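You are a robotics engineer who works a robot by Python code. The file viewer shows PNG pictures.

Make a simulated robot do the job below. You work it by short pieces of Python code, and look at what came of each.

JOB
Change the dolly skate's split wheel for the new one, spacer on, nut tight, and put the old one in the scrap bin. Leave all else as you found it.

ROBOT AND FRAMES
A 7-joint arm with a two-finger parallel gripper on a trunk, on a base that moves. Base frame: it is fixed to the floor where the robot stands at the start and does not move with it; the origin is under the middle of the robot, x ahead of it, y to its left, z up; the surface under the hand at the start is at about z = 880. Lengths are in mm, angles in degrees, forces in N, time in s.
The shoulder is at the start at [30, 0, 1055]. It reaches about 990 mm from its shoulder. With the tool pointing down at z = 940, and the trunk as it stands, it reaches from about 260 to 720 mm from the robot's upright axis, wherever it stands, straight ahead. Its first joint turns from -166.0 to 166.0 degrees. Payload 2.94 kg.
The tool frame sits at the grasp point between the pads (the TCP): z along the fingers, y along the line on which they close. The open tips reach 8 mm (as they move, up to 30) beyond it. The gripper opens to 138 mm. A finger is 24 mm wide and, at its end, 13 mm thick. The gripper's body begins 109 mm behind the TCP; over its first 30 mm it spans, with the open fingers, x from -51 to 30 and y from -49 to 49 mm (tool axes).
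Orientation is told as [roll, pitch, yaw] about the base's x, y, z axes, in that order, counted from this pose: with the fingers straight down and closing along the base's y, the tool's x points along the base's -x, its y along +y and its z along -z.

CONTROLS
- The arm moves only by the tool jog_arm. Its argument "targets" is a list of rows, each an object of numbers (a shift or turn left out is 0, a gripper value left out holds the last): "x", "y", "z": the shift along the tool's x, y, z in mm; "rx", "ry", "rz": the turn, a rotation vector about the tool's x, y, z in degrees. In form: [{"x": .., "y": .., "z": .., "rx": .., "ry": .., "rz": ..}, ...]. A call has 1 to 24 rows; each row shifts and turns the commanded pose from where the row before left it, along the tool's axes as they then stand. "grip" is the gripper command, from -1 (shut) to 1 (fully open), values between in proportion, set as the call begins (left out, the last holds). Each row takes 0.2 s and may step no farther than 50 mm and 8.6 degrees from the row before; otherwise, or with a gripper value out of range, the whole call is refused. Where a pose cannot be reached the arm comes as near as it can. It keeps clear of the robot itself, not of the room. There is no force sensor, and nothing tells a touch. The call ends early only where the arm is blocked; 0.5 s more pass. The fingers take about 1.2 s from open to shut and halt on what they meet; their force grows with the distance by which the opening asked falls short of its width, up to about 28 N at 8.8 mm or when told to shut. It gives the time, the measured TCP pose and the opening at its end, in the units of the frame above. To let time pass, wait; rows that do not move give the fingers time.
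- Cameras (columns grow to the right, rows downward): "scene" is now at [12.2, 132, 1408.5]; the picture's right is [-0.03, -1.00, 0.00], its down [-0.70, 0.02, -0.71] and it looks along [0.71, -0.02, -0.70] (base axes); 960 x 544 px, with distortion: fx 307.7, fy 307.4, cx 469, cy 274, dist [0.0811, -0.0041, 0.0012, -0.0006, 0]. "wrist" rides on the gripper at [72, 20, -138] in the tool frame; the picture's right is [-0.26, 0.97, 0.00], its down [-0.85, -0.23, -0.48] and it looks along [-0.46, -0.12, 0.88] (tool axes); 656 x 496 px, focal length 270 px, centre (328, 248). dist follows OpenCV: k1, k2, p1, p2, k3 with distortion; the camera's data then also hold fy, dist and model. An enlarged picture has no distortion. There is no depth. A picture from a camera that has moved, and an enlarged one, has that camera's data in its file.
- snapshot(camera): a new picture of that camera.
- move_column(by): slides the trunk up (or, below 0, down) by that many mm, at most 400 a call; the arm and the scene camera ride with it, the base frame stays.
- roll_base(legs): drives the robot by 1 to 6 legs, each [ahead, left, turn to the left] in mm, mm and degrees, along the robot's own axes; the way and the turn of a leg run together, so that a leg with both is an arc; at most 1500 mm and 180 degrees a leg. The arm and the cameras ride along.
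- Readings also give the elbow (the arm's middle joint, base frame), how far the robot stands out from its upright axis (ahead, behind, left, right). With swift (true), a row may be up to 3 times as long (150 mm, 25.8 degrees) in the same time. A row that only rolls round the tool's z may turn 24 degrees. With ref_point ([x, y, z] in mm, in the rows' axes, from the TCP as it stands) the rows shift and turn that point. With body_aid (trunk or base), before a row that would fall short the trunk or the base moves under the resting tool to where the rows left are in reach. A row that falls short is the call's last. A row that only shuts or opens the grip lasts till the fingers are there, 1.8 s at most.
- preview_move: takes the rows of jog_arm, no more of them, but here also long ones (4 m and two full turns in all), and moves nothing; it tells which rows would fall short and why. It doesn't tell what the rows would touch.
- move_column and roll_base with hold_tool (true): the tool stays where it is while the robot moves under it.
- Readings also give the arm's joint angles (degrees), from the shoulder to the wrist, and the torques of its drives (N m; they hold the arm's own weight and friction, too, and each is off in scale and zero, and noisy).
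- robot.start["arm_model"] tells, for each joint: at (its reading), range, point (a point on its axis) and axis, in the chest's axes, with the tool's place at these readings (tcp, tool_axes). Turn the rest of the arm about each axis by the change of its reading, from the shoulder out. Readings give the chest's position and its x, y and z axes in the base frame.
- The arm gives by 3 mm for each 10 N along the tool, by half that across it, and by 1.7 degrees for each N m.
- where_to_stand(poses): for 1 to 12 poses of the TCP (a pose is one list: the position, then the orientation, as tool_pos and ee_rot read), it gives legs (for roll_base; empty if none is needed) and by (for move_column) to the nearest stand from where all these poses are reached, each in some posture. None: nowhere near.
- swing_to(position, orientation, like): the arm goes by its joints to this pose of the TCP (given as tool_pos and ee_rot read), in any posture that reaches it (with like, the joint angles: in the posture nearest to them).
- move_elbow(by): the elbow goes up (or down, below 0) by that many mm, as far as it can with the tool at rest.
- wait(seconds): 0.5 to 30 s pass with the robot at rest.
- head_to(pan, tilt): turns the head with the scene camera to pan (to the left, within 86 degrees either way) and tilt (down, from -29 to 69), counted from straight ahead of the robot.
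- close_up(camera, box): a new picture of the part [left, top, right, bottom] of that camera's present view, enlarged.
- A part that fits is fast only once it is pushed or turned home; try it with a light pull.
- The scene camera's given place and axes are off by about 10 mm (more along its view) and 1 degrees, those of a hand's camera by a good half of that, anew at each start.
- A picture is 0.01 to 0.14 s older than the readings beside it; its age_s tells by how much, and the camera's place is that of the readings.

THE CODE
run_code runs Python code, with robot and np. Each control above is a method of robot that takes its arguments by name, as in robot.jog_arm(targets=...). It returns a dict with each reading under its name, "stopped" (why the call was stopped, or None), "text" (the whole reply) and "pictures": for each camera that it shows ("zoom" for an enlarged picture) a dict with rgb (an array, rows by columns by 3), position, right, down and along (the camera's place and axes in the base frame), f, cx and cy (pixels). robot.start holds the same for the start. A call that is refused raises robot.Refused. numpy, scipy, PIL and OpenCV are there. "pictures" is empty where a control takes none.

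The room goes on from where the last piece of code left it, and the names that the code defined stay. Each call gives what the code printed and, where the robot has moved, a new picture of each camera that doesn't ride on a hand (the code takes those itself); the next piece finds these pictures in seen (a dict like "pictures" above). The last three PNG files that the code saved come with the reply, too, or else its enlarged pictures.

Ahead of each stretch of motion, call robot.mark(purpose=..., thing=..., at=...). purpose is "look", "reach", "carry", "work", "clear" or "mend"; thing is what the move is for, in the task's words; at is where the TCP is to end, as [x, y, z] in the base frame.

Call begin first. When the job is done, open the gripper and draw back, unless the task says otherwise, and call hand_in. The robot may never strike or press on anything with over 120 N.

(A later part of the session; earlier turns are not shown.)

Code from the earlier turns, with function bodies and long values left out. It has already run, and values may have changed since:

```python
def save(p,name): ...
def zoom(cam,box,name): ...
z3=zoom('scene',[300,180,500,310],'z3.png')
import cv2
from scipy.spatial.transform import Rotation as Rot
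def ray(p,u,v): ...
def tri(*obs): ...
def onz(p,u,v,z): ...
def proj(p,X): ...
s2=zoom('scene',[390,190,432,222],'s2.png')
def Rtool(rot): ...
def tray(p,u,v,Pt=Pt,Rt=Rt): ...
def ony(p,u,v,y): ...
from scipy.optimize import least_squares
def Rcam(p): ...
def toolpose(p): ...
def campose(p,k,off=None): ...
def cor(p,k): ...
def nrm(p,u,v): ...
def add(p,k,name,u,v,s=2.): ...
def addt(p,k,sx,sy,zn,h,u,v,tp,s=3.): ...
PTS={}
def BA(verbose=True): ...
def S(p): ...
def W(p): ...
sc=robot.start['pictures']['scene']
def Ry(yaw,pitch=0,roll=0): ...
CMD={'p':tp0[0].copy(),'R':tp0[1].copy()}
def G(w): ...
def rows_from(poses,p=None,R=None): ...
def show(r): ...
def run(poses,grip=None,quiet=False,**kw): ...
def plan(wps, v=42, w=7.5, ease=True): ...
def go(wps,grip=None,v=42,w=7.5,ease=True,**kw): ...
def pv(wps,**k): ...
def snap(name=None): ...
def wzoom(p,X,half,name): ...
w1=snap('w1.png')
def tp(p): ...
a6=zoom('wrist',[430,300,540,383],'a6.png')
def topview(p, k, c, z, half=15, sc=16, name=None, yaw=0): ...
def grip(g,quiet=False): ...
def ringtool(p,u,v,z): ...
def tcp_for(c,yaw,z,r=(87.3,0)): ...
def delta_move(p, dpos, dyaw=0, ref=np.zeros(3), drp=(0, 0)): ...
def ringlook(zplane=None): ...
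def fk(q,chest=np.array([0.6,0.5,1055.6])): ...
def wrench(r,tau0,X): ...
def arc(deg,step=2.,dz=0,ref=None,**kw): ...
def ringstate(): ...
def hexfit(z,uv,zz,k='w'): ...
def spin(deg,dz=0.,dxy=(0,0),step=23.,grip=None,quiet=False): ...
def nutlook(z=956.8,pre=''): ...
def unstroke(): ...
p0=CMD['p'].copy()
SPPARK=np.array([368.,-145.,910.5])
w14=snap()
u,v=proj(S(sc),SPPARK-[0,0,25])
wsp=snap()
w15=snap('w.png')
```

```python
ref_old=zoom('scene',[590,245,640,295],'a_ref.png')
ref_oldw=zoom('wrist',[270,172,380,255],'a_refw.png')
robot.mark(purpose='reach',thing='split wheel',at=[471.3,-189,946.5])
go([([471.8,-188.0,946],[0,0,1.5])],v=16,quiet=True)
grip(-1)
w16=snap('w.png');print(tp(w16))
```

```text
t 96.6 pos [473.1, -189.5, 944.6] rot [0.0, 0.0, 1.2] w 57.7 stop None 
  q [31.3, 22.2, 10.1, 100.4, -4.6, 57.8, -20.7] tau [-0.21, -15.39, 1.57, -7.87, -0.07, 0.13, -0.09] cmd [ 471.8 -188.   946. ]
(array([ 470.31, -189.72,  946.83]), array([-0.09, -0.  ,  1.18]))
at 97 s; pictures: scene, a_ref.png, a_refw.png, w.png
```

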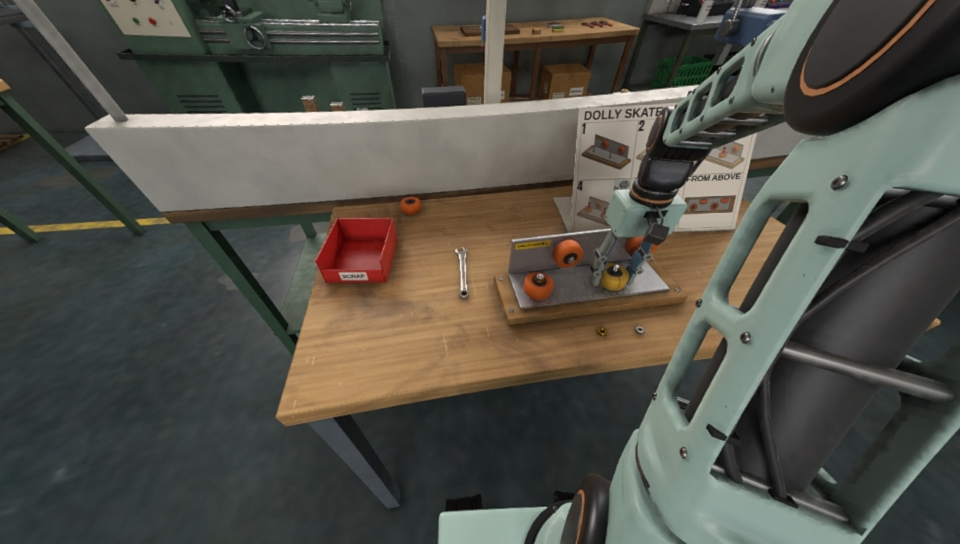

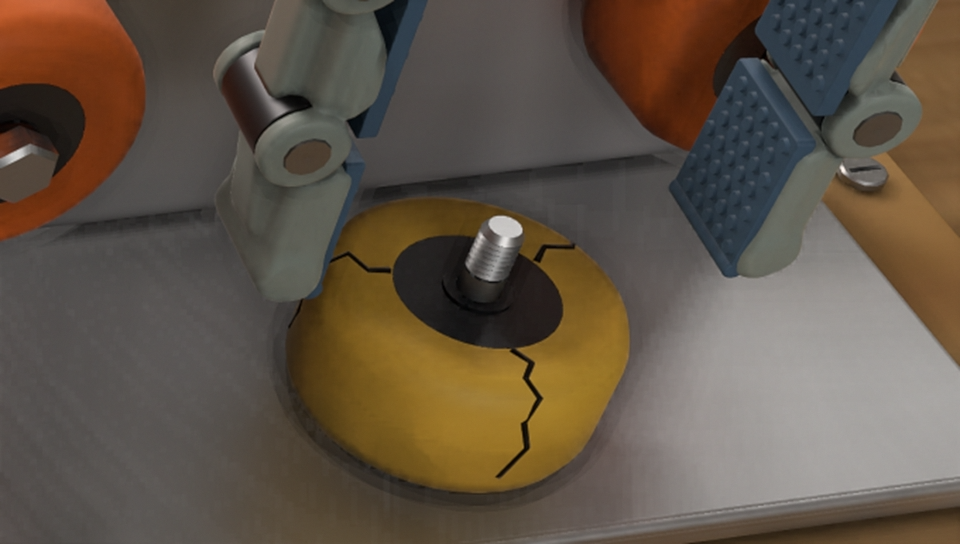

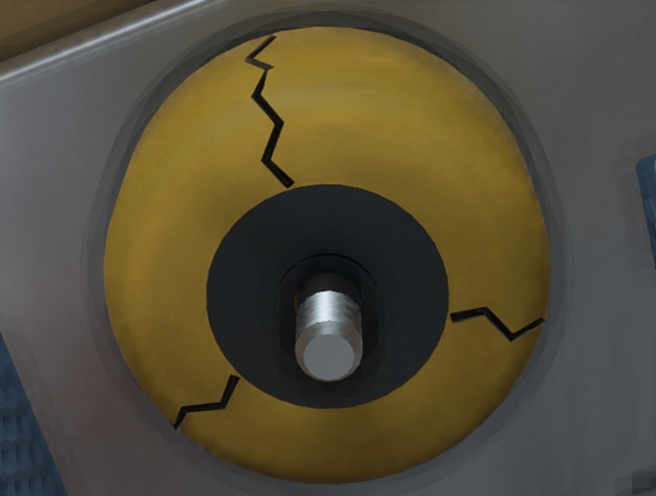

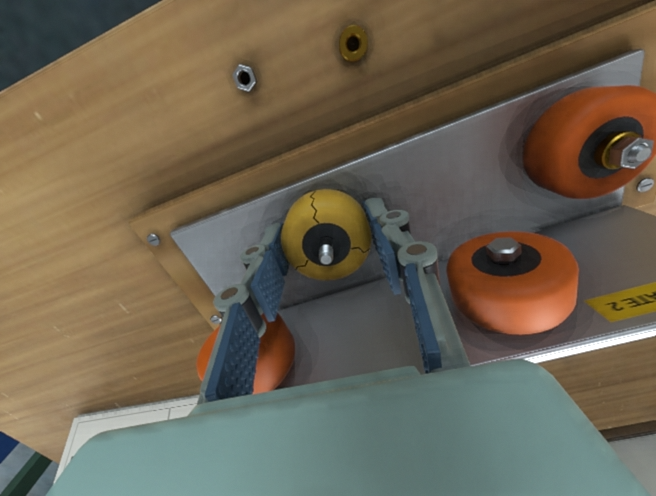

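```python
print('bin',tri((S(z3),391,337),(W(w1),579,97)),tri((S(z3),443,160),(W(w1),544,291)),tri((S(z3),416,427),(W(w1),514,100)),tri((S(z3),463,250),(W(w1),501,255)))
robot.mark(purpose='carry',thing='split wheel',at=[471.3,-189,1006])
p0=CMD['p'].copy()
go([(p0+[0,0,60],CMD['e'])],v=12)
w17=snap('w.png');print(tp(w17))
i2=zoom('scene',[575,215,665,305],'h2.png')
```

```text
bin (array([526.66, 298.81, 948.94]), [0.31, 0.31]) (array([684.41, 292.46, 948.19]), [0.68, 0.68]) (array([527.93, 299.61, 879.92]), [0.41, 0.41]) (array([688.03, 293.64, 876.38]), [1.14, 1.14])
t 98.3 pos [471.7, -189.4, 1005.6] rot [0.1, 0.0, 1.2] w 57.7 stop None 
  q [31.3, 18.5, 10.2, 95.2, -3.5, 66.6, -21.5] tau [-0.15, -15.21, 1.34, -8.74, -0.09, 0.12, -0.11] cmd [ 471.8 -188.  1006. ]
(array([ 470.07, -188.97, 1007.48]), array([-0.06, -0.12,  1.09]))
at 98 s; pictures: scene, w.png, h2.png
```

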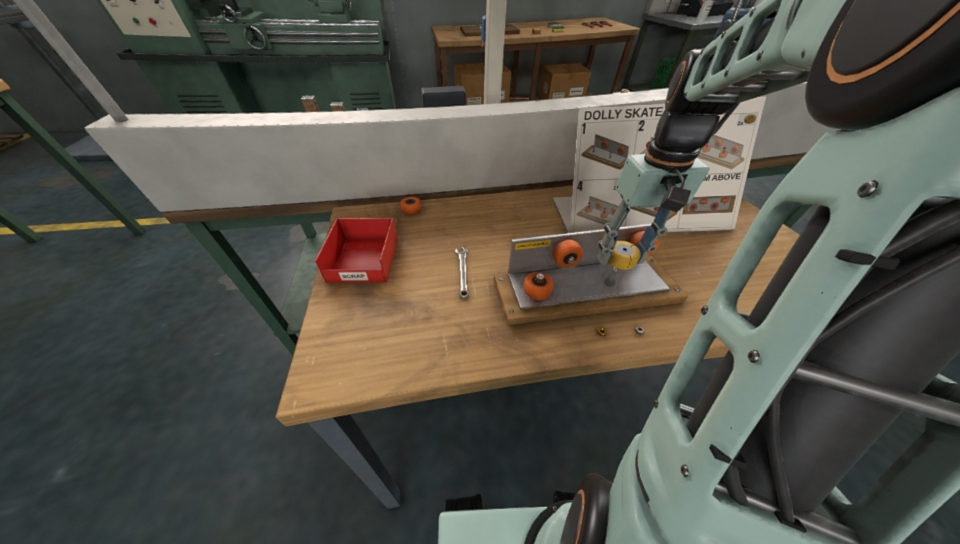

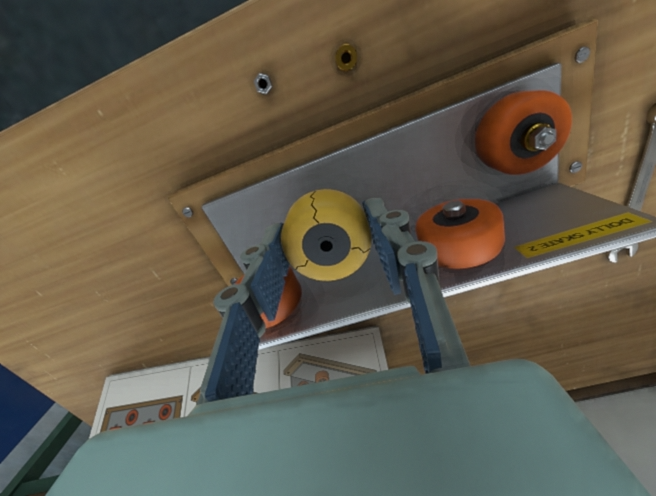

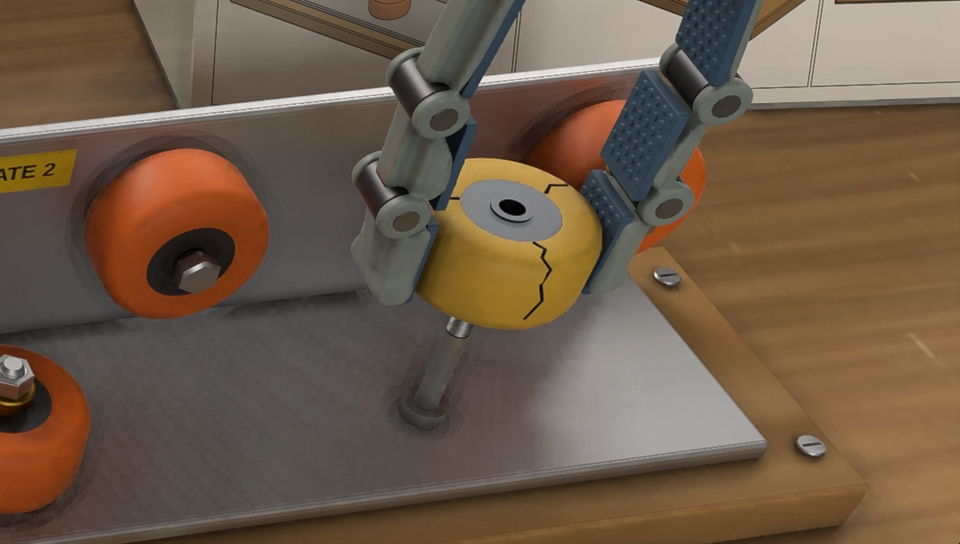

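```python
for uv in[(220,162),(443,160),(127,338),(391,337)]:print('bin top',onz(S(z3),*uv,948.5))
wps=[([466,-165,1048],[0,0,1]),([495,40,1055],[0,0,0]),([580,330,1030],[0,0,-2]),([595,365,990],[0,0,-2.3])]
pv(wps+[([595,365,918],[0,0,-2.3])])
robot.mark(purpose='carry',thing='split wheel',at=[595,364,990])
go(wps)
w18=snap('w.png');print(tp(w18))
```

```text
bin top [688.68 425.42 948.5 ]
bin top [682.91 291.85 948.5 ]
bin top [534.34 435.41 948.5 ]
bin top [527.45 299.27 948.5 ]
18 every row is in reach
t 102.2 pos [595.8, 364.3, 987.2] rot [-0.2, 0.1, -2.7] w 57.7 stop None 
  q [-27.5, 59.0, 20.4, 30.1, -17.5, 92.6, 40.1] tau [0.26, -25.2, 2.54, -8.36, -0.05, 0.02, -0.07] cmd [595. 365. 990.]
(array([593.82, 363.96, 988.42]), array([-0.24, -0.03, -2.7 ]))
at 102 s; pictures: scene, w.png
```

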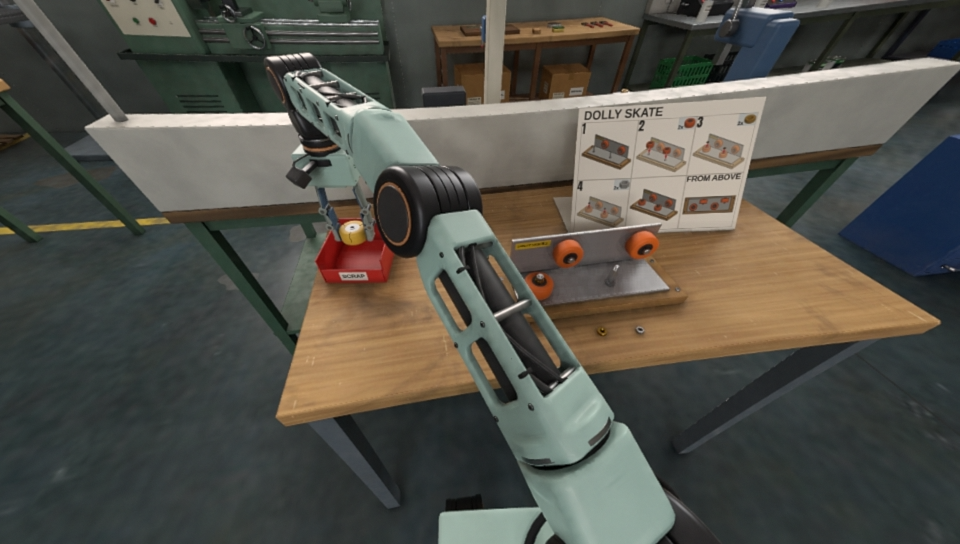

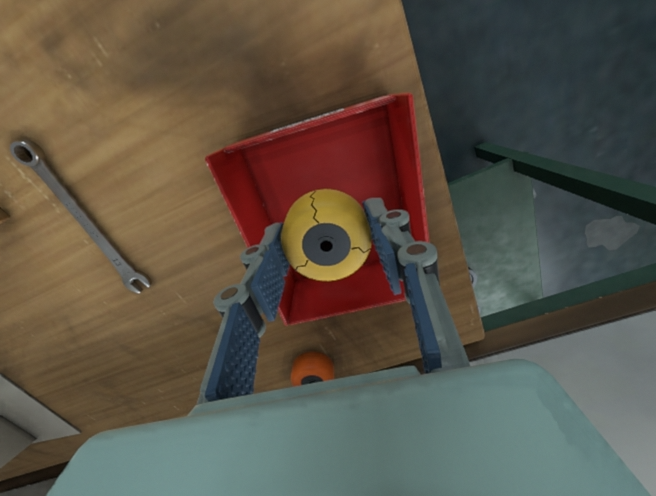

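```python
for uv in[(206,158),(412,94),(286,324)]:print('bin top',onz(W(w18),*uv,948.5))
k1=zoom('scene',[590,250,640,300],'k1.png')
k2=zoom('scene',[565,95,770,240],'k2.png')
k3=zoom('wrist',[260,320,370,403],'k3.png')
sc18=seen['scene']
print(sc18['position'],sc18['along'])
```

```text
bin top [526.27 302.34 948.5 ]
bin top [532.23 437.93 948.5 ]
bin top [679.45 295.98 948.5 ]
[  12.3  132.1 1408.4] [ 0.71 -0.02 -0.7 ]
at 102 s; pictures: k1.png, k2.png, k3.png
```

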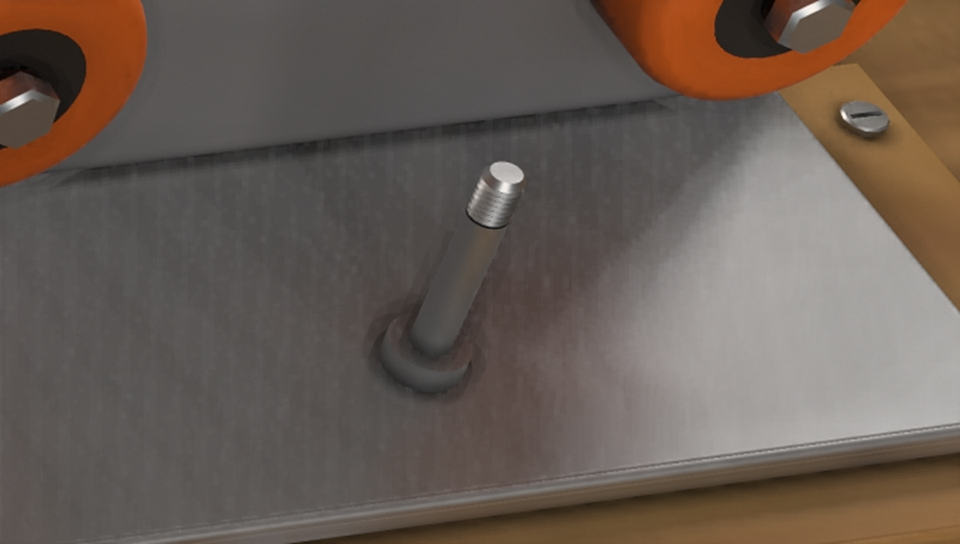

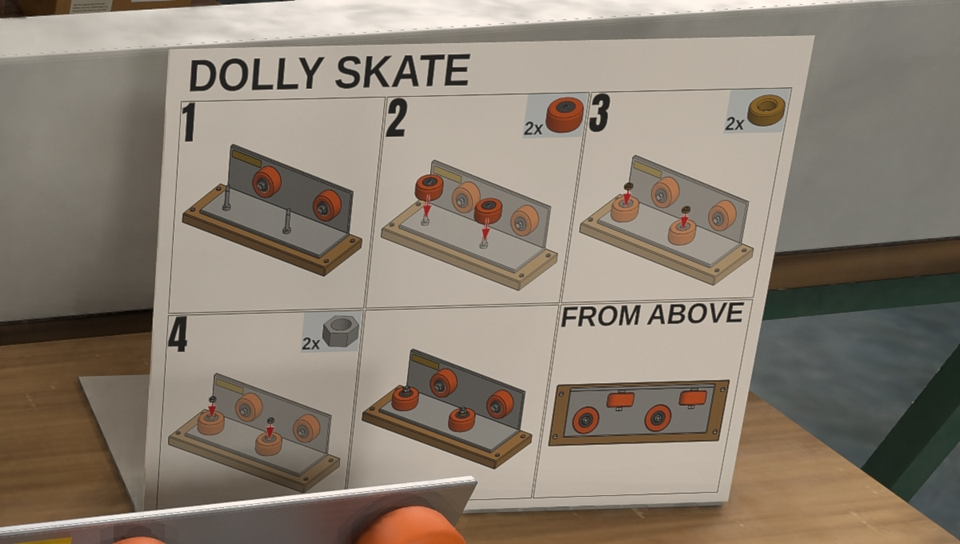

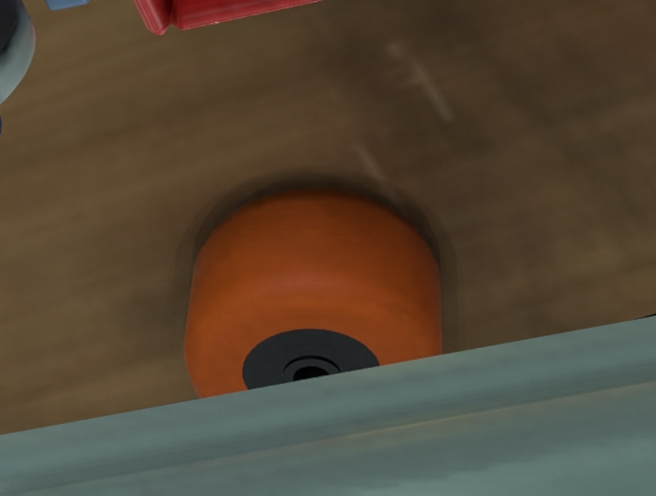

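```python
def onaxis(p,u,v,c):
    o,d=ray(p,u,v);s=((np.array(c)-o[:2])@d[:2])/(d[:2]@d[:2]);return o+s*d
print('collar top',onaxis(S(k1),430,345,PTS['stud'][:2]),'stud top',onaxis(S(k1),506,174,PTS['stud'][:2]),'hub',onaxis(S(ref_old),478,291,PTS['stud'][:2]))
print('new',tri((W(k3),311,376),(W(a6),349,361),(S(s2),466,193)),onz(S(s2),466,193,910),onz(W(k3),311,376,910),onz(W(a6),349,361,910))
robot.mark(purpose='carry',thing='split wheel',at=[595,366.5,919])
go([([595.5,367.5,955],[0,0,-2.3]),([595.5,367.5,924],[0,0,-2.3])],v=20)
w19=snap('w.png');print(tp(w19))
k4=zoom('scene',[310,205,410,295],'k4.png')
```

```text
collar top [ 471.14 -189.3   913.8 ] stud top [ 471.37 -188.98  960.22] hub [ 471.2  -189.23  943.73]
new (array([826.37, 266.53, 906.07]), [1.54, 0.87, 0.7]) [821.27 265.36 910.  ] [818.57 269.49 910.  ] [822.3  264.91 910.  ]
t 103.5 pos [596.0, 366.4, 922.7] rot [-0.2, 0.1, -2.7] w 57.7 stop None 
  q [-26.1, 59.1, 19.8, 40.9, -17.2, 82.0, 41.7] tau [0.18, -25.06, 2.82, -8.83, -0.09, 0.04, -0.13] cmd [595.5 367.5 924. ]
(array([595.28, 367.09, 922.83]), array([-0.07, -0.  , -2.68]))
at 104 s; pictures: scene, w.png, k4.png
```

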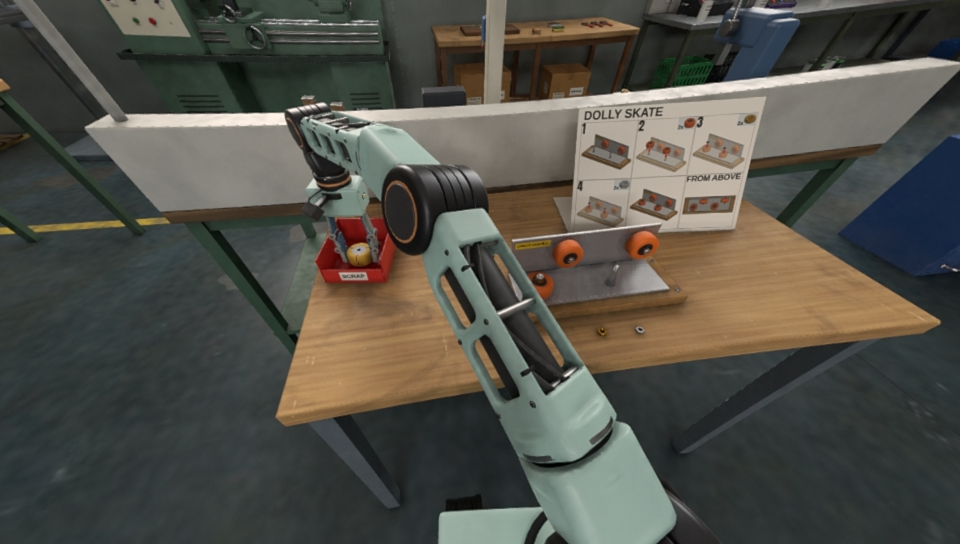

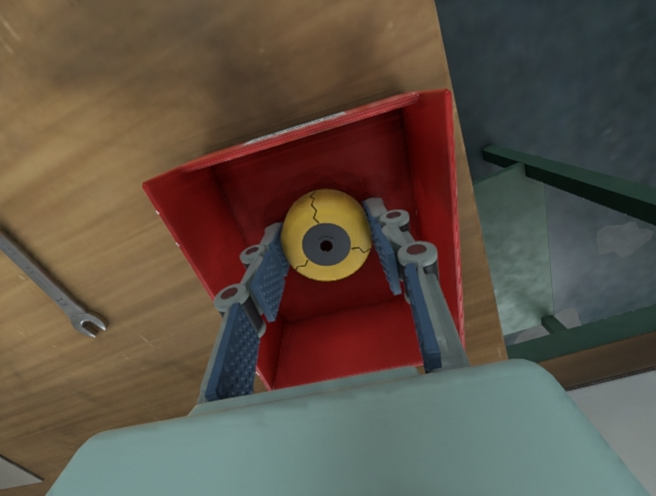

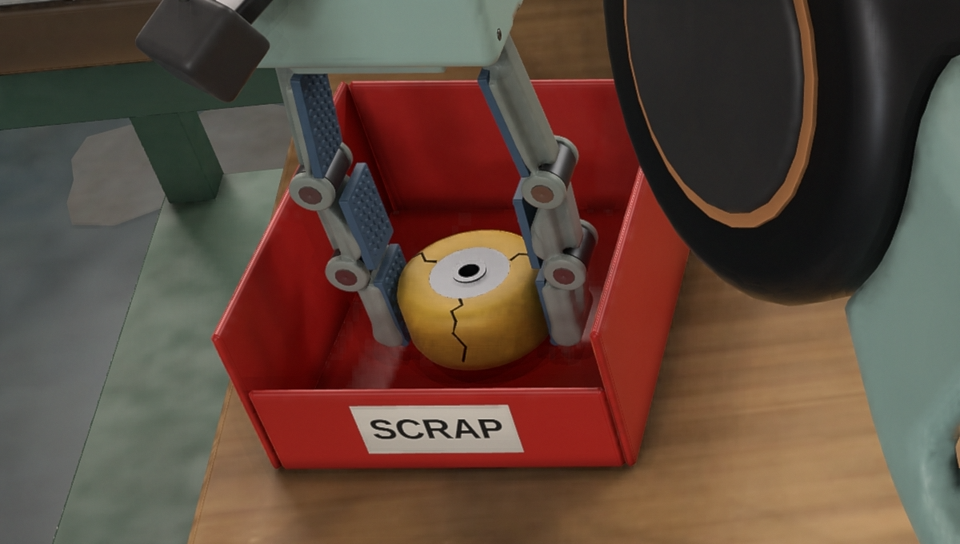

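```python
robot.mark(purpose='carry',thing='split wheel',at=[595.5,367,916])
go([([595.5,367.5,917],[0,0,-2.3])],v=5,quiet=True)
robot.mark(purpose='clear',thing='split wheel',at=[595,367,990])
grip(G(68))
NEW=np.array([822.5,266.3,895.])
for pit in (-25,-30,-35,-40):
    e=[0,pit,14];R=Rtool(e);g=NEW-R@[0,0,19];pre=g-R@[0,0,45]
    print(pit,g,pre)
    pv([([590,362,995],[0,-3,-2]),([670,290,1010],[0,pit*.7,8]),(pre,e),(g,e)])
```

```text
t 104.9 pos [596.5, 366.1, 917.4] rot [-0.1, 0.1, -2.7] w 68.5 stop None 
  q [-26.0, 59.2, 19.7, 41.8, -17.2, 81.0, 41.7] tau [-0.21, -24.58, 2.8, -8.08, -0.1, 0.13, -0.09] cmd [595.5 367.5 917. ]
-25 [814.71 264.36 912.22] [796.26 259.76 953.  ]
11 would fall short: row 10 (row 10: the arm is stretched; short by 10.0 mm and 0.0 degrees; the last pose is in reach with the trunk moved by 100.0 mm; with body_aid the robot looks for a place from which the rows are in reach)
-30 [813.28 264.   911.45] [791.45 258.56 950.43]
11 every row is in reach
-35 [811.93 263.66 910.56] [786.88 257.42 947.43]
11 every row is in reach
-40 [810.65 263.35 909.55] [782.58 256.35 944.03]
12 every row is in reach
at 105 s; pictures: scene
```

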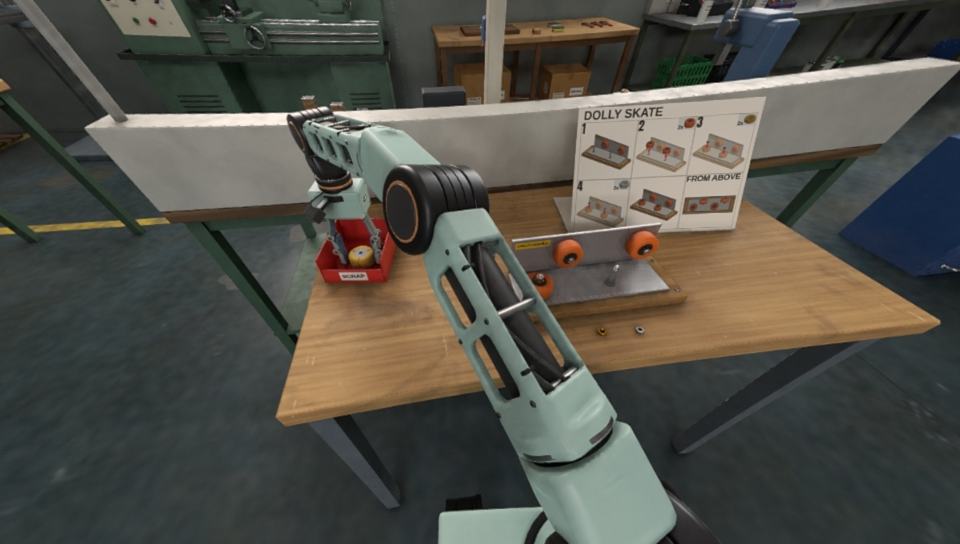

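```python
eN=np.array([0,-33.,16]);RN=Rtool(eN);gN=NEW+[0,0,2]-RN@[0,0,19.5];pre=gN-RN@[0,0,48]
wps=[([595,367,965],[0,-1,-2.3]),([610,352,1005],[0,-8,1]),([700,280,1010],[0,-26,11]),(pre,eN)]
pv(wps)
robot.mark(purpose='reach',thing='new wheel',at=list(map(float,pre)))
poses,e=plan(wps,36,7)
run(poses,quiet=False);CMD['e']=e
w20=snap('w.png');print(tp(w20))
l1=zoom('wrist',[270,175,380,258],'l1.png')
```

```text
10 every row is in reach
t 107.6 pos [787.4, 253.5, 952.6] rot [0.3, -32.9, 15.7] w 68.5 stop None 
  q [-9.5, 53.5, 21.2, 54.5, -26.3, 42.5, 16.2] tau [-0.13, -24.33, 2.88, -9.04, -0.36, -0.93, -0.05] cmd [787.16 256.17 953.61]
(array([786.84, 253.57, 953.49]), array([  0.36, -32.96,  15.54]))
at 108 s; pictures: scene, w.png, l1.png
```

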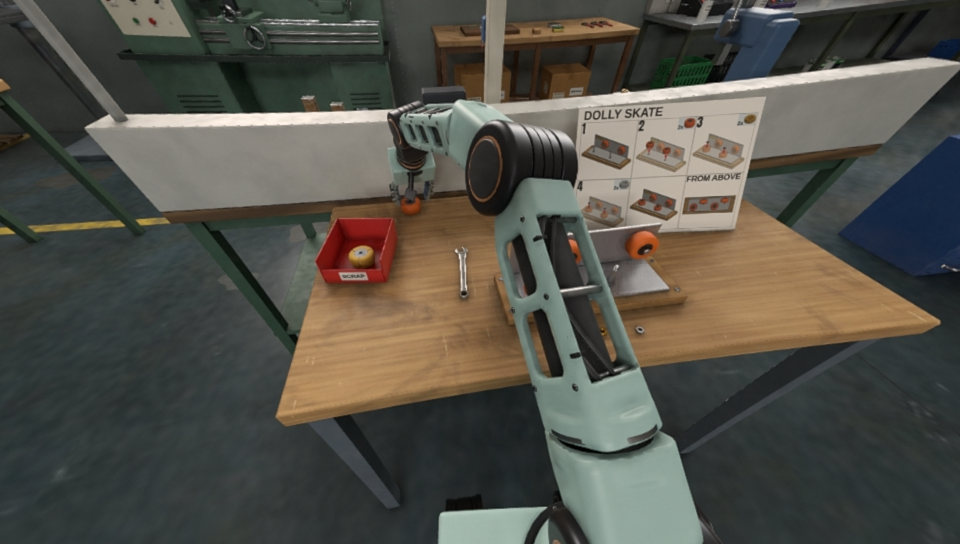

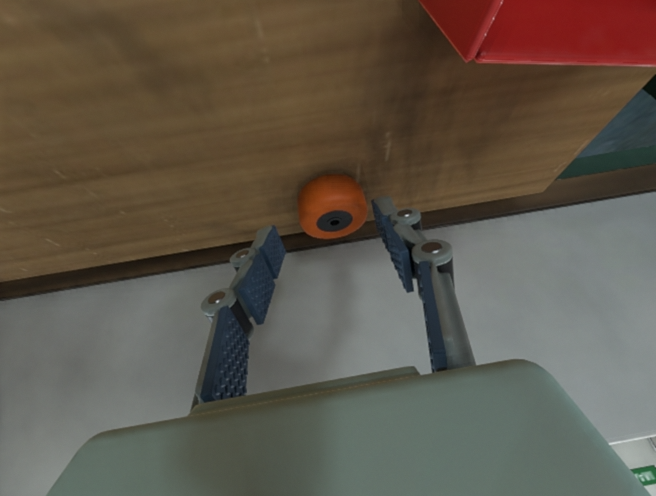

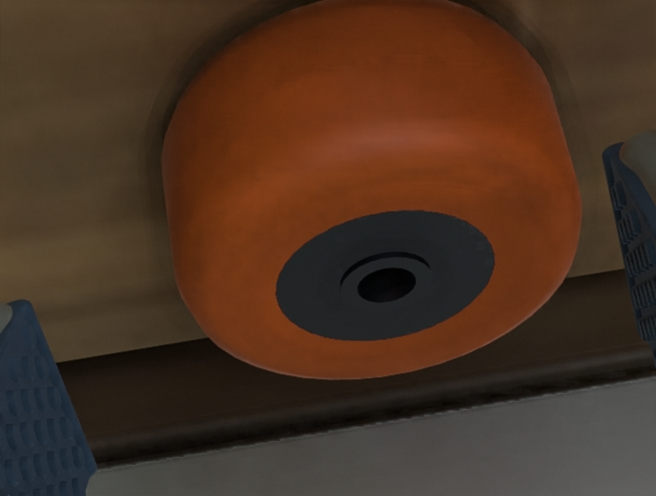

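```python
from scipy import ndimage as ndi
def hub_edge(p,seed,thr=None):
    im=cv2.GaussianBlur(p['rgb'].astype('f4'),(0,0),1.0);ch=(im[...,0]-im[...,2])/(im.sum(-1)+20)
    m=ch<(0.2 if thr is None else thr);lab,_=ndi.label(m);m=ndi.binary_fill_holes(lab==lab[seed[1],seed[0]])
    c=max(cv2.findContours(m.astype('u1'),cv2.RETR_EXTERNAL,cv2.CHAIN_APPROX_NONE)[0],key=len)[:,0].astype(float)+.5
    return c
def circfit(P):
    f=lambda x:np.linalg.norm(P-x[:2],axis=1)-x[2]
    c=P.mean(0);s=least_squares(f,np.r_[c,np.linalg.norm(P-c,axis=1).mean()],loss='cauchy',f_scale=.1);return s.x,np.median(abs(s.fun))
def hubfit(p,k,seed,z,thr=None):
    c=hub_edge(p,seed,thr)[::3];q=cor(p,k);return circfit(np.array([onz(q,u,v,z)[:2] for u,v in c]))
print('old',hubfit(ref_oldw,'w',(240,280),943.5,.12),hubfit(ref_old,'s',(530,315),943.5,.12))
for z in(907,909.5,912):print(z,hubfit(l1,'w',(310,290),z),hubfit(s2,'s',(410,205),z),hubfit(a6,'w',(300,350),z))
```

```text
old (array([ 472.26, -189.87,   15.14]), np.float64(0.031671398218209745)) (array([ 471.44, -189.15,   14.76]), np.float64(0.1419517481650745))
907 (array([828.43, 269.46,  15.25]), np.float64(0.06435703415398386)) (array([823.99, 265.85,  14.77]), np.float64(0.13483466018123824)) (array([793.1 , 252.13,  74.5 ]), np.float64(7.577161211500979))
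909.5 (array([824.84, 268.78,  14.95]), np.float64(0.06333224818633454)) (array([819.97, 265.16,  14.69]), np.float64(0.13410509043586316)) (array([791.81, 252.34,  72.52]), np.float64(8.057411969265118))
912 (array([821.25, 268.09,  14.65]), np.float64(0.06238119632009109)) (array([815.96, 264.47,  14.62]), np.float64(0.13337569980887576)) (array([786.71, 249.83,  72.94]), np.float64(7.415636472214146))
at 108 s; pictures: none, as the robot has not moved
```

```python
NEW=np.array([825.2,270.0,895.]);gN=NEW+[0,0,2]-RN@[0,0,19.5]
robot.mark(purpose='reach',thing='new wheel',at=list(map(float,gN)))
go([(gN-RN@[0,0,28],eN),(gN,eN)],v=14,grip=G(74))
w21=snap('w.png');print(tp(w21))
l2=zoom('wrist',[260,180,400,300],'l1.png')
t,R=toolpose(w21)
X=onz(W(l2),328,248,909.3)
u,v=proj(W(l2),[825,269,909.3]);print(u,v)
hf=hubfit(l2,'w',(int(u)-50,int(v)+5),909.3);print(hf,R.T@(np.r_[hf[0][:2],895]-t))
```

```text
t 109.1 pos [815.7, 266.0, 911.8] rot [0.3, -32.7, 15.7] w 74.4 stop None 
  q [-11.9, 63.2, 20.7, 42.2, -26.4, 44.6, 14.0] tau [-0.34, -26.39, 2.74, -8.97, -0.35, -0.96, -0.04] cmd [814.99 267.07 913.35]
(array([815.13, 265.64, 912.14]), array([  0.28, -32.89,  15.7 ]))
329.8239078723042 288.2855970185053
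(array([822.54, 269.01,  14.69]), np.float64(0.07529221849468648)) [ 2.55  1.16 18.77]
at 109 s; pictures: scene, w.png, l1.png
```

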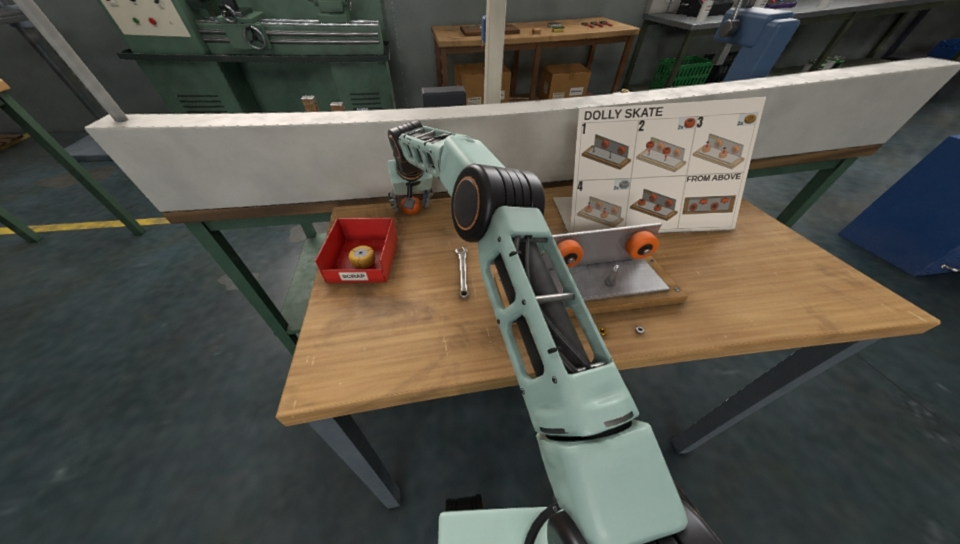

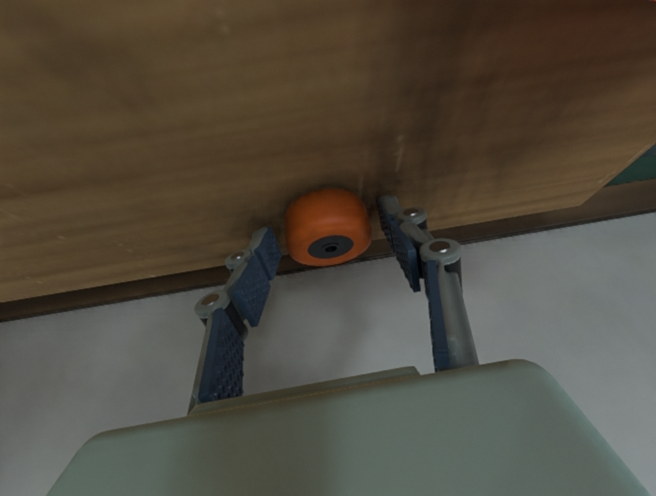

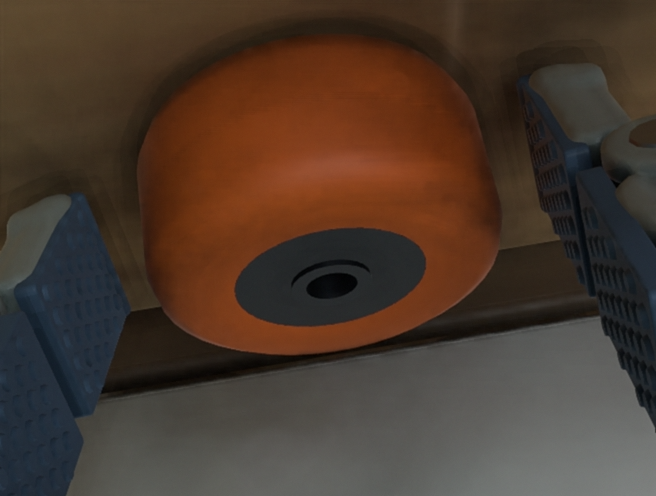

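```python
grip(-1)
w22=snap('w.png');print(tp(w22))
l3=zoom('wrist',[260,180,400,300],'l1.png')
def hub_in_tool(p,seed,n_tool,r=15.0,thr=None):
    # circle of known radius with free tilt about tool y/x; returns centre and normal in the tool frame
    c=hub_edge(p,seed,thr)[::3];t,R=toolpose(p);q=W(p)
    D=np.array([R.T@ray(q,u,v)[1] for u,v in c]);o=R.T@(q['position']-t)
    def mk(x):
        n=Rot.from_rotvec([x[3],x[4],0]).apply(n_tool);return x[:3],n
    def f(x):
        C,n=mk(x);s=((C-o)@n)/(D@n);return np.linalg.norm(o+D*s[:,None]-C,axis=1)-r
    s=least_squares(f,[0,0,8,0,0],loss='cauchy',f_scale=.1);C,n=mk(s.x)
    return C,n,np.degrees(s.x[3:]),np.median(abs(s.fun))
t,R=toolpose(w22);nT=R.T@[0,0,1.]
print('before',hub_in_tool(l2,(270,290),toolpose(w21)[1].T@[0,0,1.]))
print('after',hub_in_tool(l3,(270,290),nT),nT)
```

```text
t 110.2 pos [815.7, 265.9, 912.2] rot [0.2, -32.9, 15.8] w 57.5 stop None 
  q [-12.0, 63.2, 20.6, 42.1, -26.4, 44.7, 14.0] tau [-0.1, -26.28, 2.93, -9.03, -0.27, -0.93, -0.06] cmd [814.99 267.07 913.35]
(array([815.16, 265.56, 912.56]), array([  0.18, -32.89,  15.72]))
before (array([-5.22,  1.09,  9.07]), array([ 0.99,  0.11, -0.02]), array([  32.5 , -480.86]), np.float64(0.052592966879185354))
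after (array([-4.97,  0.09,  9.14]), array([ 0.99,  0.11, -0.01]), array([  35.1 , -480.69]), np.float64(0.05600551231831652)) [-0.54  0.   -0.84]
at 110 s; pictures: scene, w.png, l1.png
```

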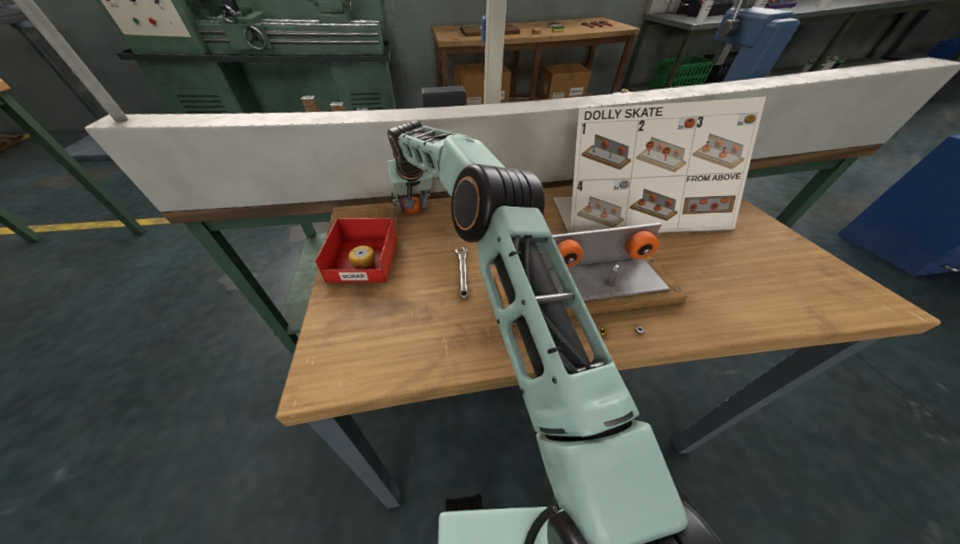

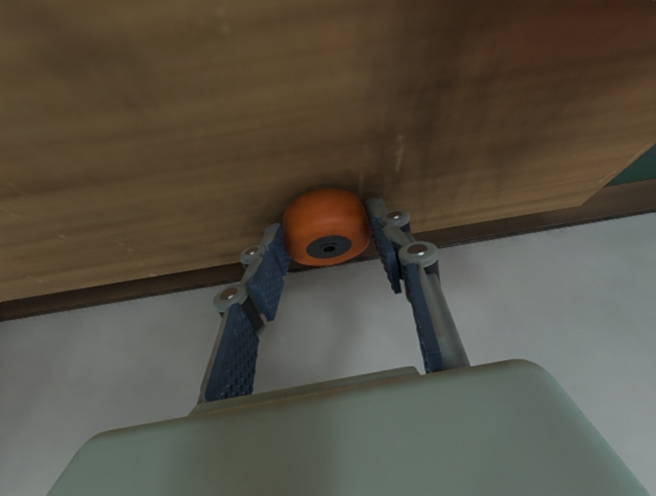

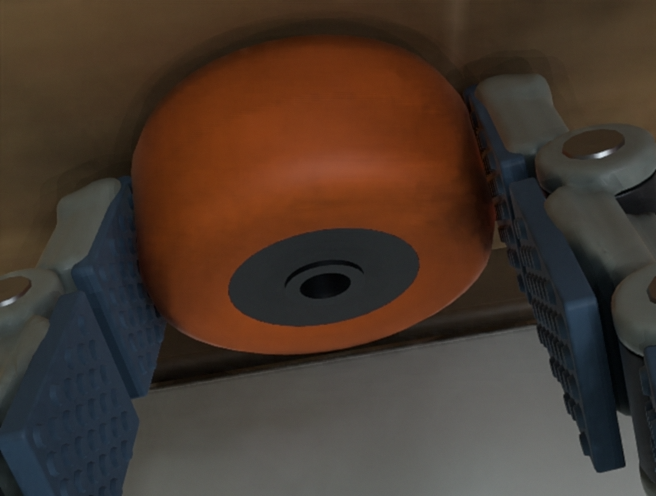

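```python
def hub_in_tool(p,seed,n_tool,r=15.0,thr=None,free=True):
    c=hub_edge(p,seed,thr)[::3];t,R=toolpose(p);q=W(p)
    D=np.array([R.T@ray(q,u,v)[1] for u,v in c]);o=R.T@(q['position']-t)
    def mk(x):
        return x[:3],Rot.from_rotvec([x[3],x[4],0]).apply(n_tool)
    def f(x):
        C,n=mk(x);s=((C-o)@n)/(D@n);return np.linalg.norm(o+D*s[:,None]-C,axis=1)-r
    b=.2 if free else 1e-5
    s=least_squares(f,[-5,0,9,0,0],loss='soft_l1',f_scale=.1,bounds=([-50]*3+[-b,-b],[50]*3+[b,b]));C,n=mk(s.x)
    return C,n,np.degrees(s.x[3:]),np.median(abs(s.fun))
print(hub_in_tool(l2,(270,290),nT));hh=hub_in_tool(l3,(270,290),nT);print(hh,hub_in_tool(l3,(270,290),nT,free=False))
HC=hub_in_tool(l3,(270,290),nT,free=False)[0];HB=HC-29.5*nT;print(HB)
eS=np.array([0,-33.,1.5]);RS=Rtool(eS)
STUD=np.array([471.3,-189.1])
hov=np.r_[STUD,985]-RS@HB+[0.2,1.1,0]
p0=CMD['p'].copy()
wps=[(p0+[-14,-4,40],eN),([690,130,1045],[0,-33,11]),([520,-110,1062],[0,-33,4]),(hov+[-2,3,32],eS),(hov,eS)]
pv(wps)
robot.mark(purpose='carry',thing='new wheel',at=list(map(float,hov)))
go(wps,v=38)
w23=snap('w.png');print(tp(w23))
m1=zoom('wrist',[250,140,400,290],'l1.png')
m2=zoom('scene',[580,225,660,300],'l2.png')
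```

```text
(array([-6.17,  1.02,  8.55]), array([-0.55, -0.  , -0.84]), array([-0.2 ,  0.48]), np.float64(0.05242667369225451))
(array([-5.94,  0.01,  8.66]), array([-0.55, -0.  , -0.83]), array([-0.34,  0.57]), np.float64(0.05439547137036804)) (array([-6.82, -0.2 , 10.36]), array([-0.54,  0.  , -0.84]), array([-0.,  0.]), np.float64(0.09914412190668642))
[ 9.2  -0.28 35.13]
18 every row is in reach
t 114.7 pos [459.8, -190.5, 1020.6] rot [0.2, -33.2, 1.3] w 57.5 stop None 
  q [50.7, -0.3, 16.0, 124.2, 35.8, 33.8, -62.3] tau [-0.32, -9.92, 0.89, -9.33, 0.31, -0.35, -0.04] cmd [ 460.08 -188.02 1019.47]
(array([ 458.81, -190.56, 1019.71]), array([  0.27, -32.96,   1.17]))
at 115 s; pictures: scene, w.png, l1.png, l2.png
```

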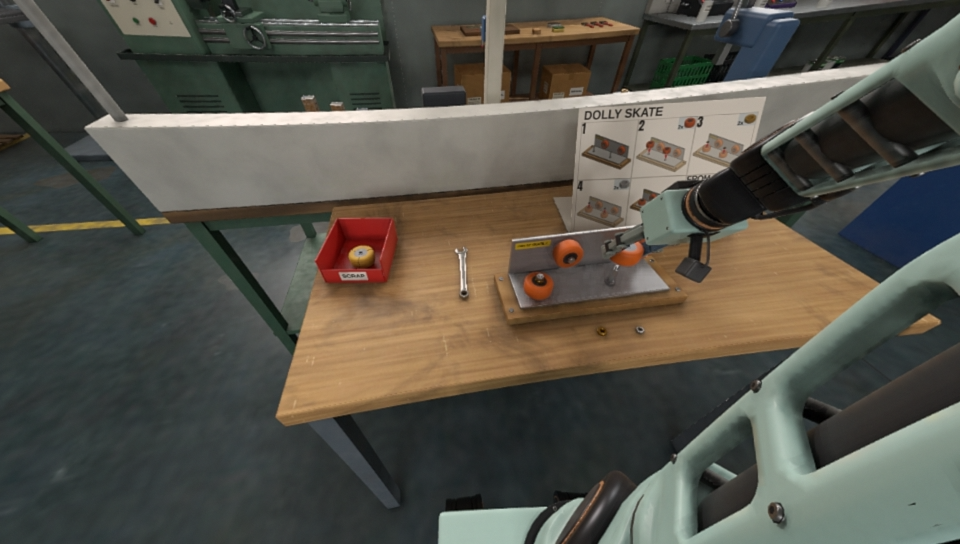

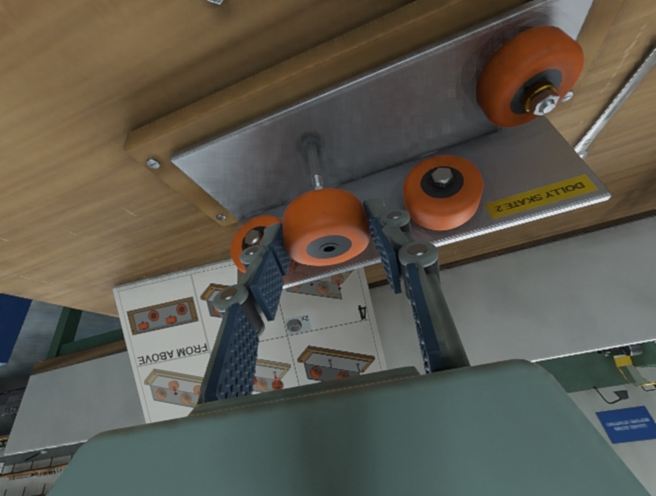

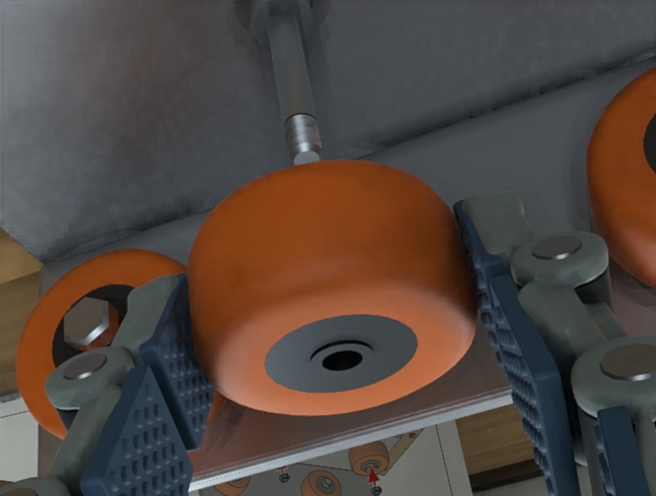

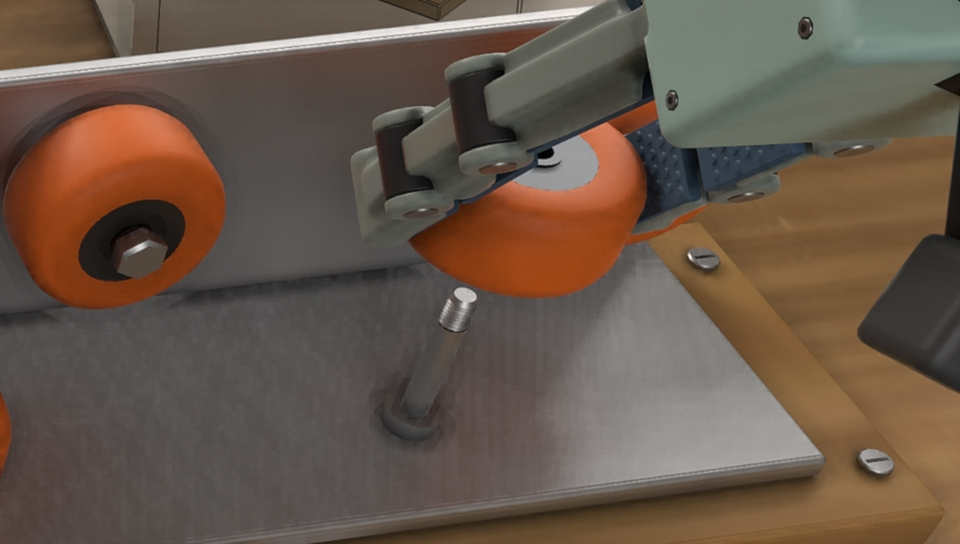

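```python
m3=zoom('wrist',[265,120,375,203],'m3.png')
m4=zoom('wrist',[275,205,385,288],'m4.png')
m5=zoom('scene',[598,232,648,282],'m5.png')
```

```text
at 115 s; pictures: m3.png, m4.png, m5.png
```

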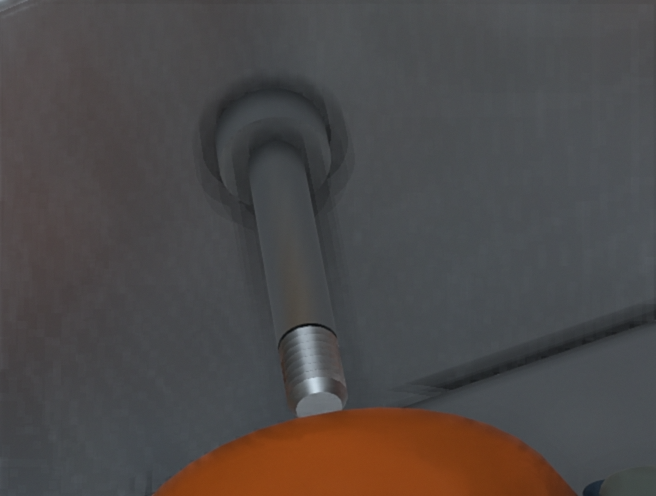

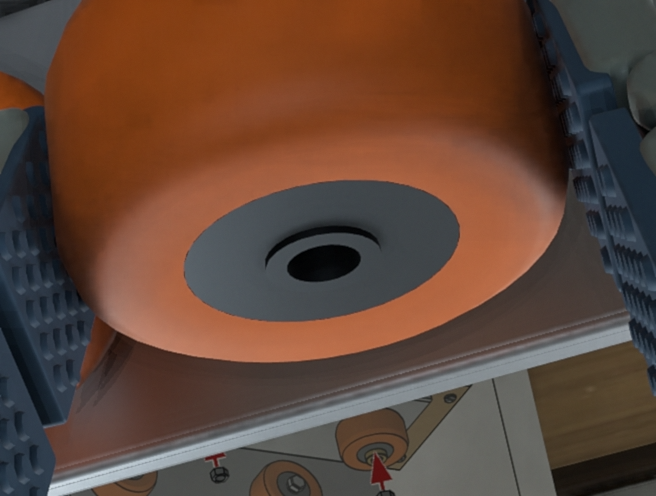

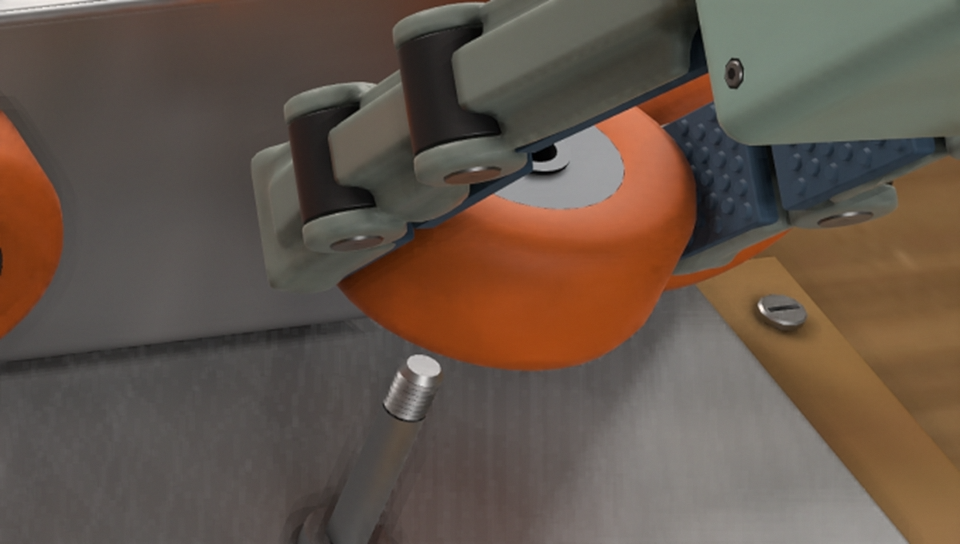

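```python
def radial_edge(p,c0,angs,r0,r1,thr=.2):
    im=cv2.GaussianBlur(p['rgb'].astype('f4'),(0,0),.8);ch=(im[...,0]-im[...,2])/(im.sum(-1)+20);out=[]
    for a in np.radians(angs):
        rr=np.arange(r0,r1,.25);u=c0[0]+rr*np.cos(a);v=c0[1]+rr*np.sin(a)
        val=ndi.map_coordinates(ch,[v-.5,u-.5],order=1);i=np.argmax(val>thr)
        if i>0:out.append((u[i],v[i]))
    return np.array(out)
E=radial_edge(m5,(560,172),np.arange(-45,150,5),20,90)
def center_fixed(p,k,E,z,r=15.):
    P=np.array([onz(cor(p,k),u,v,z)[:2] for u,v in E]);s=least_squares(lambda x:np.linalg.norm(P-x,axis=1)-r,P.mean(0)+[3,3],loss='soft_l1',f_scale=.1);return s.x,np.median(abs(s.fun))
ss=onz(S(m5),424,366,960.0);sw=onz(W(m3),319,406,960.0);print('stud seen: scene',ss,'wrist',sw)
Ew=hub_edge(m4,(230,270))[::3]
for z in (1011,1012,1013,1014,1015,1016):
    a=center_fixed(m5,'s',E,z);b=center_fixed(m4,'w',Ew,z)
    print(z,'scene',a[0]-ss[:2],round(a[1],3),'bore',onz(S(m5),538,151,z+1)[:2]-ss[:2],'wrist',b[0]-sw[:2],round(b[1],3))
hh=hub_in_tool(m4,(230,270),nT);print(hh);t,R=toolpose(w23);print(t+R@hh[0],R@hh[1],t+R@HC,R@nT)
```

```text
stud seen: scene [ 471.91 -189.31  960.  ] wrist [ 472.95 -190.57  960.  ]
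1011 scene [ 0.53 -2.74] 0.143 bore [ 0.22 -2.97] wrist [ 3.22 -0.71] 0.926
1012 scene [-0.56 -1.89] 0.136 bore [-0.92 -2.15] wrist [ 1.6  -0.54] 0.749
1013 scene [-1.66 -1.05] 0.129 bore [-2.06 -1.32] wrist [-0.03 -0.37] 0.539
1014 scene [-2.76 -0.2 ] 0.124 bore [-3.19 -0.49] wrist [-1.65 -0.18] 0.35
1015 scene [-3.85  0.65] 0.117 bore [-4.33  0.34] wrist [-3.34  0.04] 0.179
1016 scene [-4.95  1.5 ] 0.109 bore [-5.47  1.17] wrist [-5.1   0.26] 0.073
(array([-5.04,  0.15,  7.  ]), array([-0.55, -0.  , -0.84]), array([-0.31,  0.37]), np.float64(0.03822812196537839))
[ 466.84 -190.21 1016.57] [ 0.01 -0.01  1.  ] [ 470.17 -190.48 1014.73] [-0. -0.  1.]
at 115 s; pictures: none, as the robot has not moved
```

```python
robot.mark(purpose='carry',thing='new wheel',at=list(map(float,CMD['p']+[2.8,-1.5,-22])))
go([(CMD['p']+[2.8,-0.5,-22],CMD['e']+[-0.2,0,0])],v=9)
w24=snap();print(tp(w24))
m6=zoom('wrist',[265,120,375,203],'m3.png')
m7=zoom('wrist',[275,205,385,288],'m4.png')
m8=zoom('scene',[594,244,644,294],'m5.png')
```

```text
t 116.0 pos [461.1, -190.2, 998.7] rot [-0.2, -33.0, 1.7] w 57.5 stop None 
  q [50.1, 2.0, 16.2, 125.8, 37.8, 29.8, -65.2] tau [0.26, -10.54, 0.68, -8.56, 0.42, -0.49, -0.12] cmd [ 462.88 -188.52  997.47]
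(array([ 462.92, -190.98,  997.64]), array([ -0.25, -33.08,   1.57]))
at 116 s; pictures: scene, m3.png, m4.png, m5.png
```

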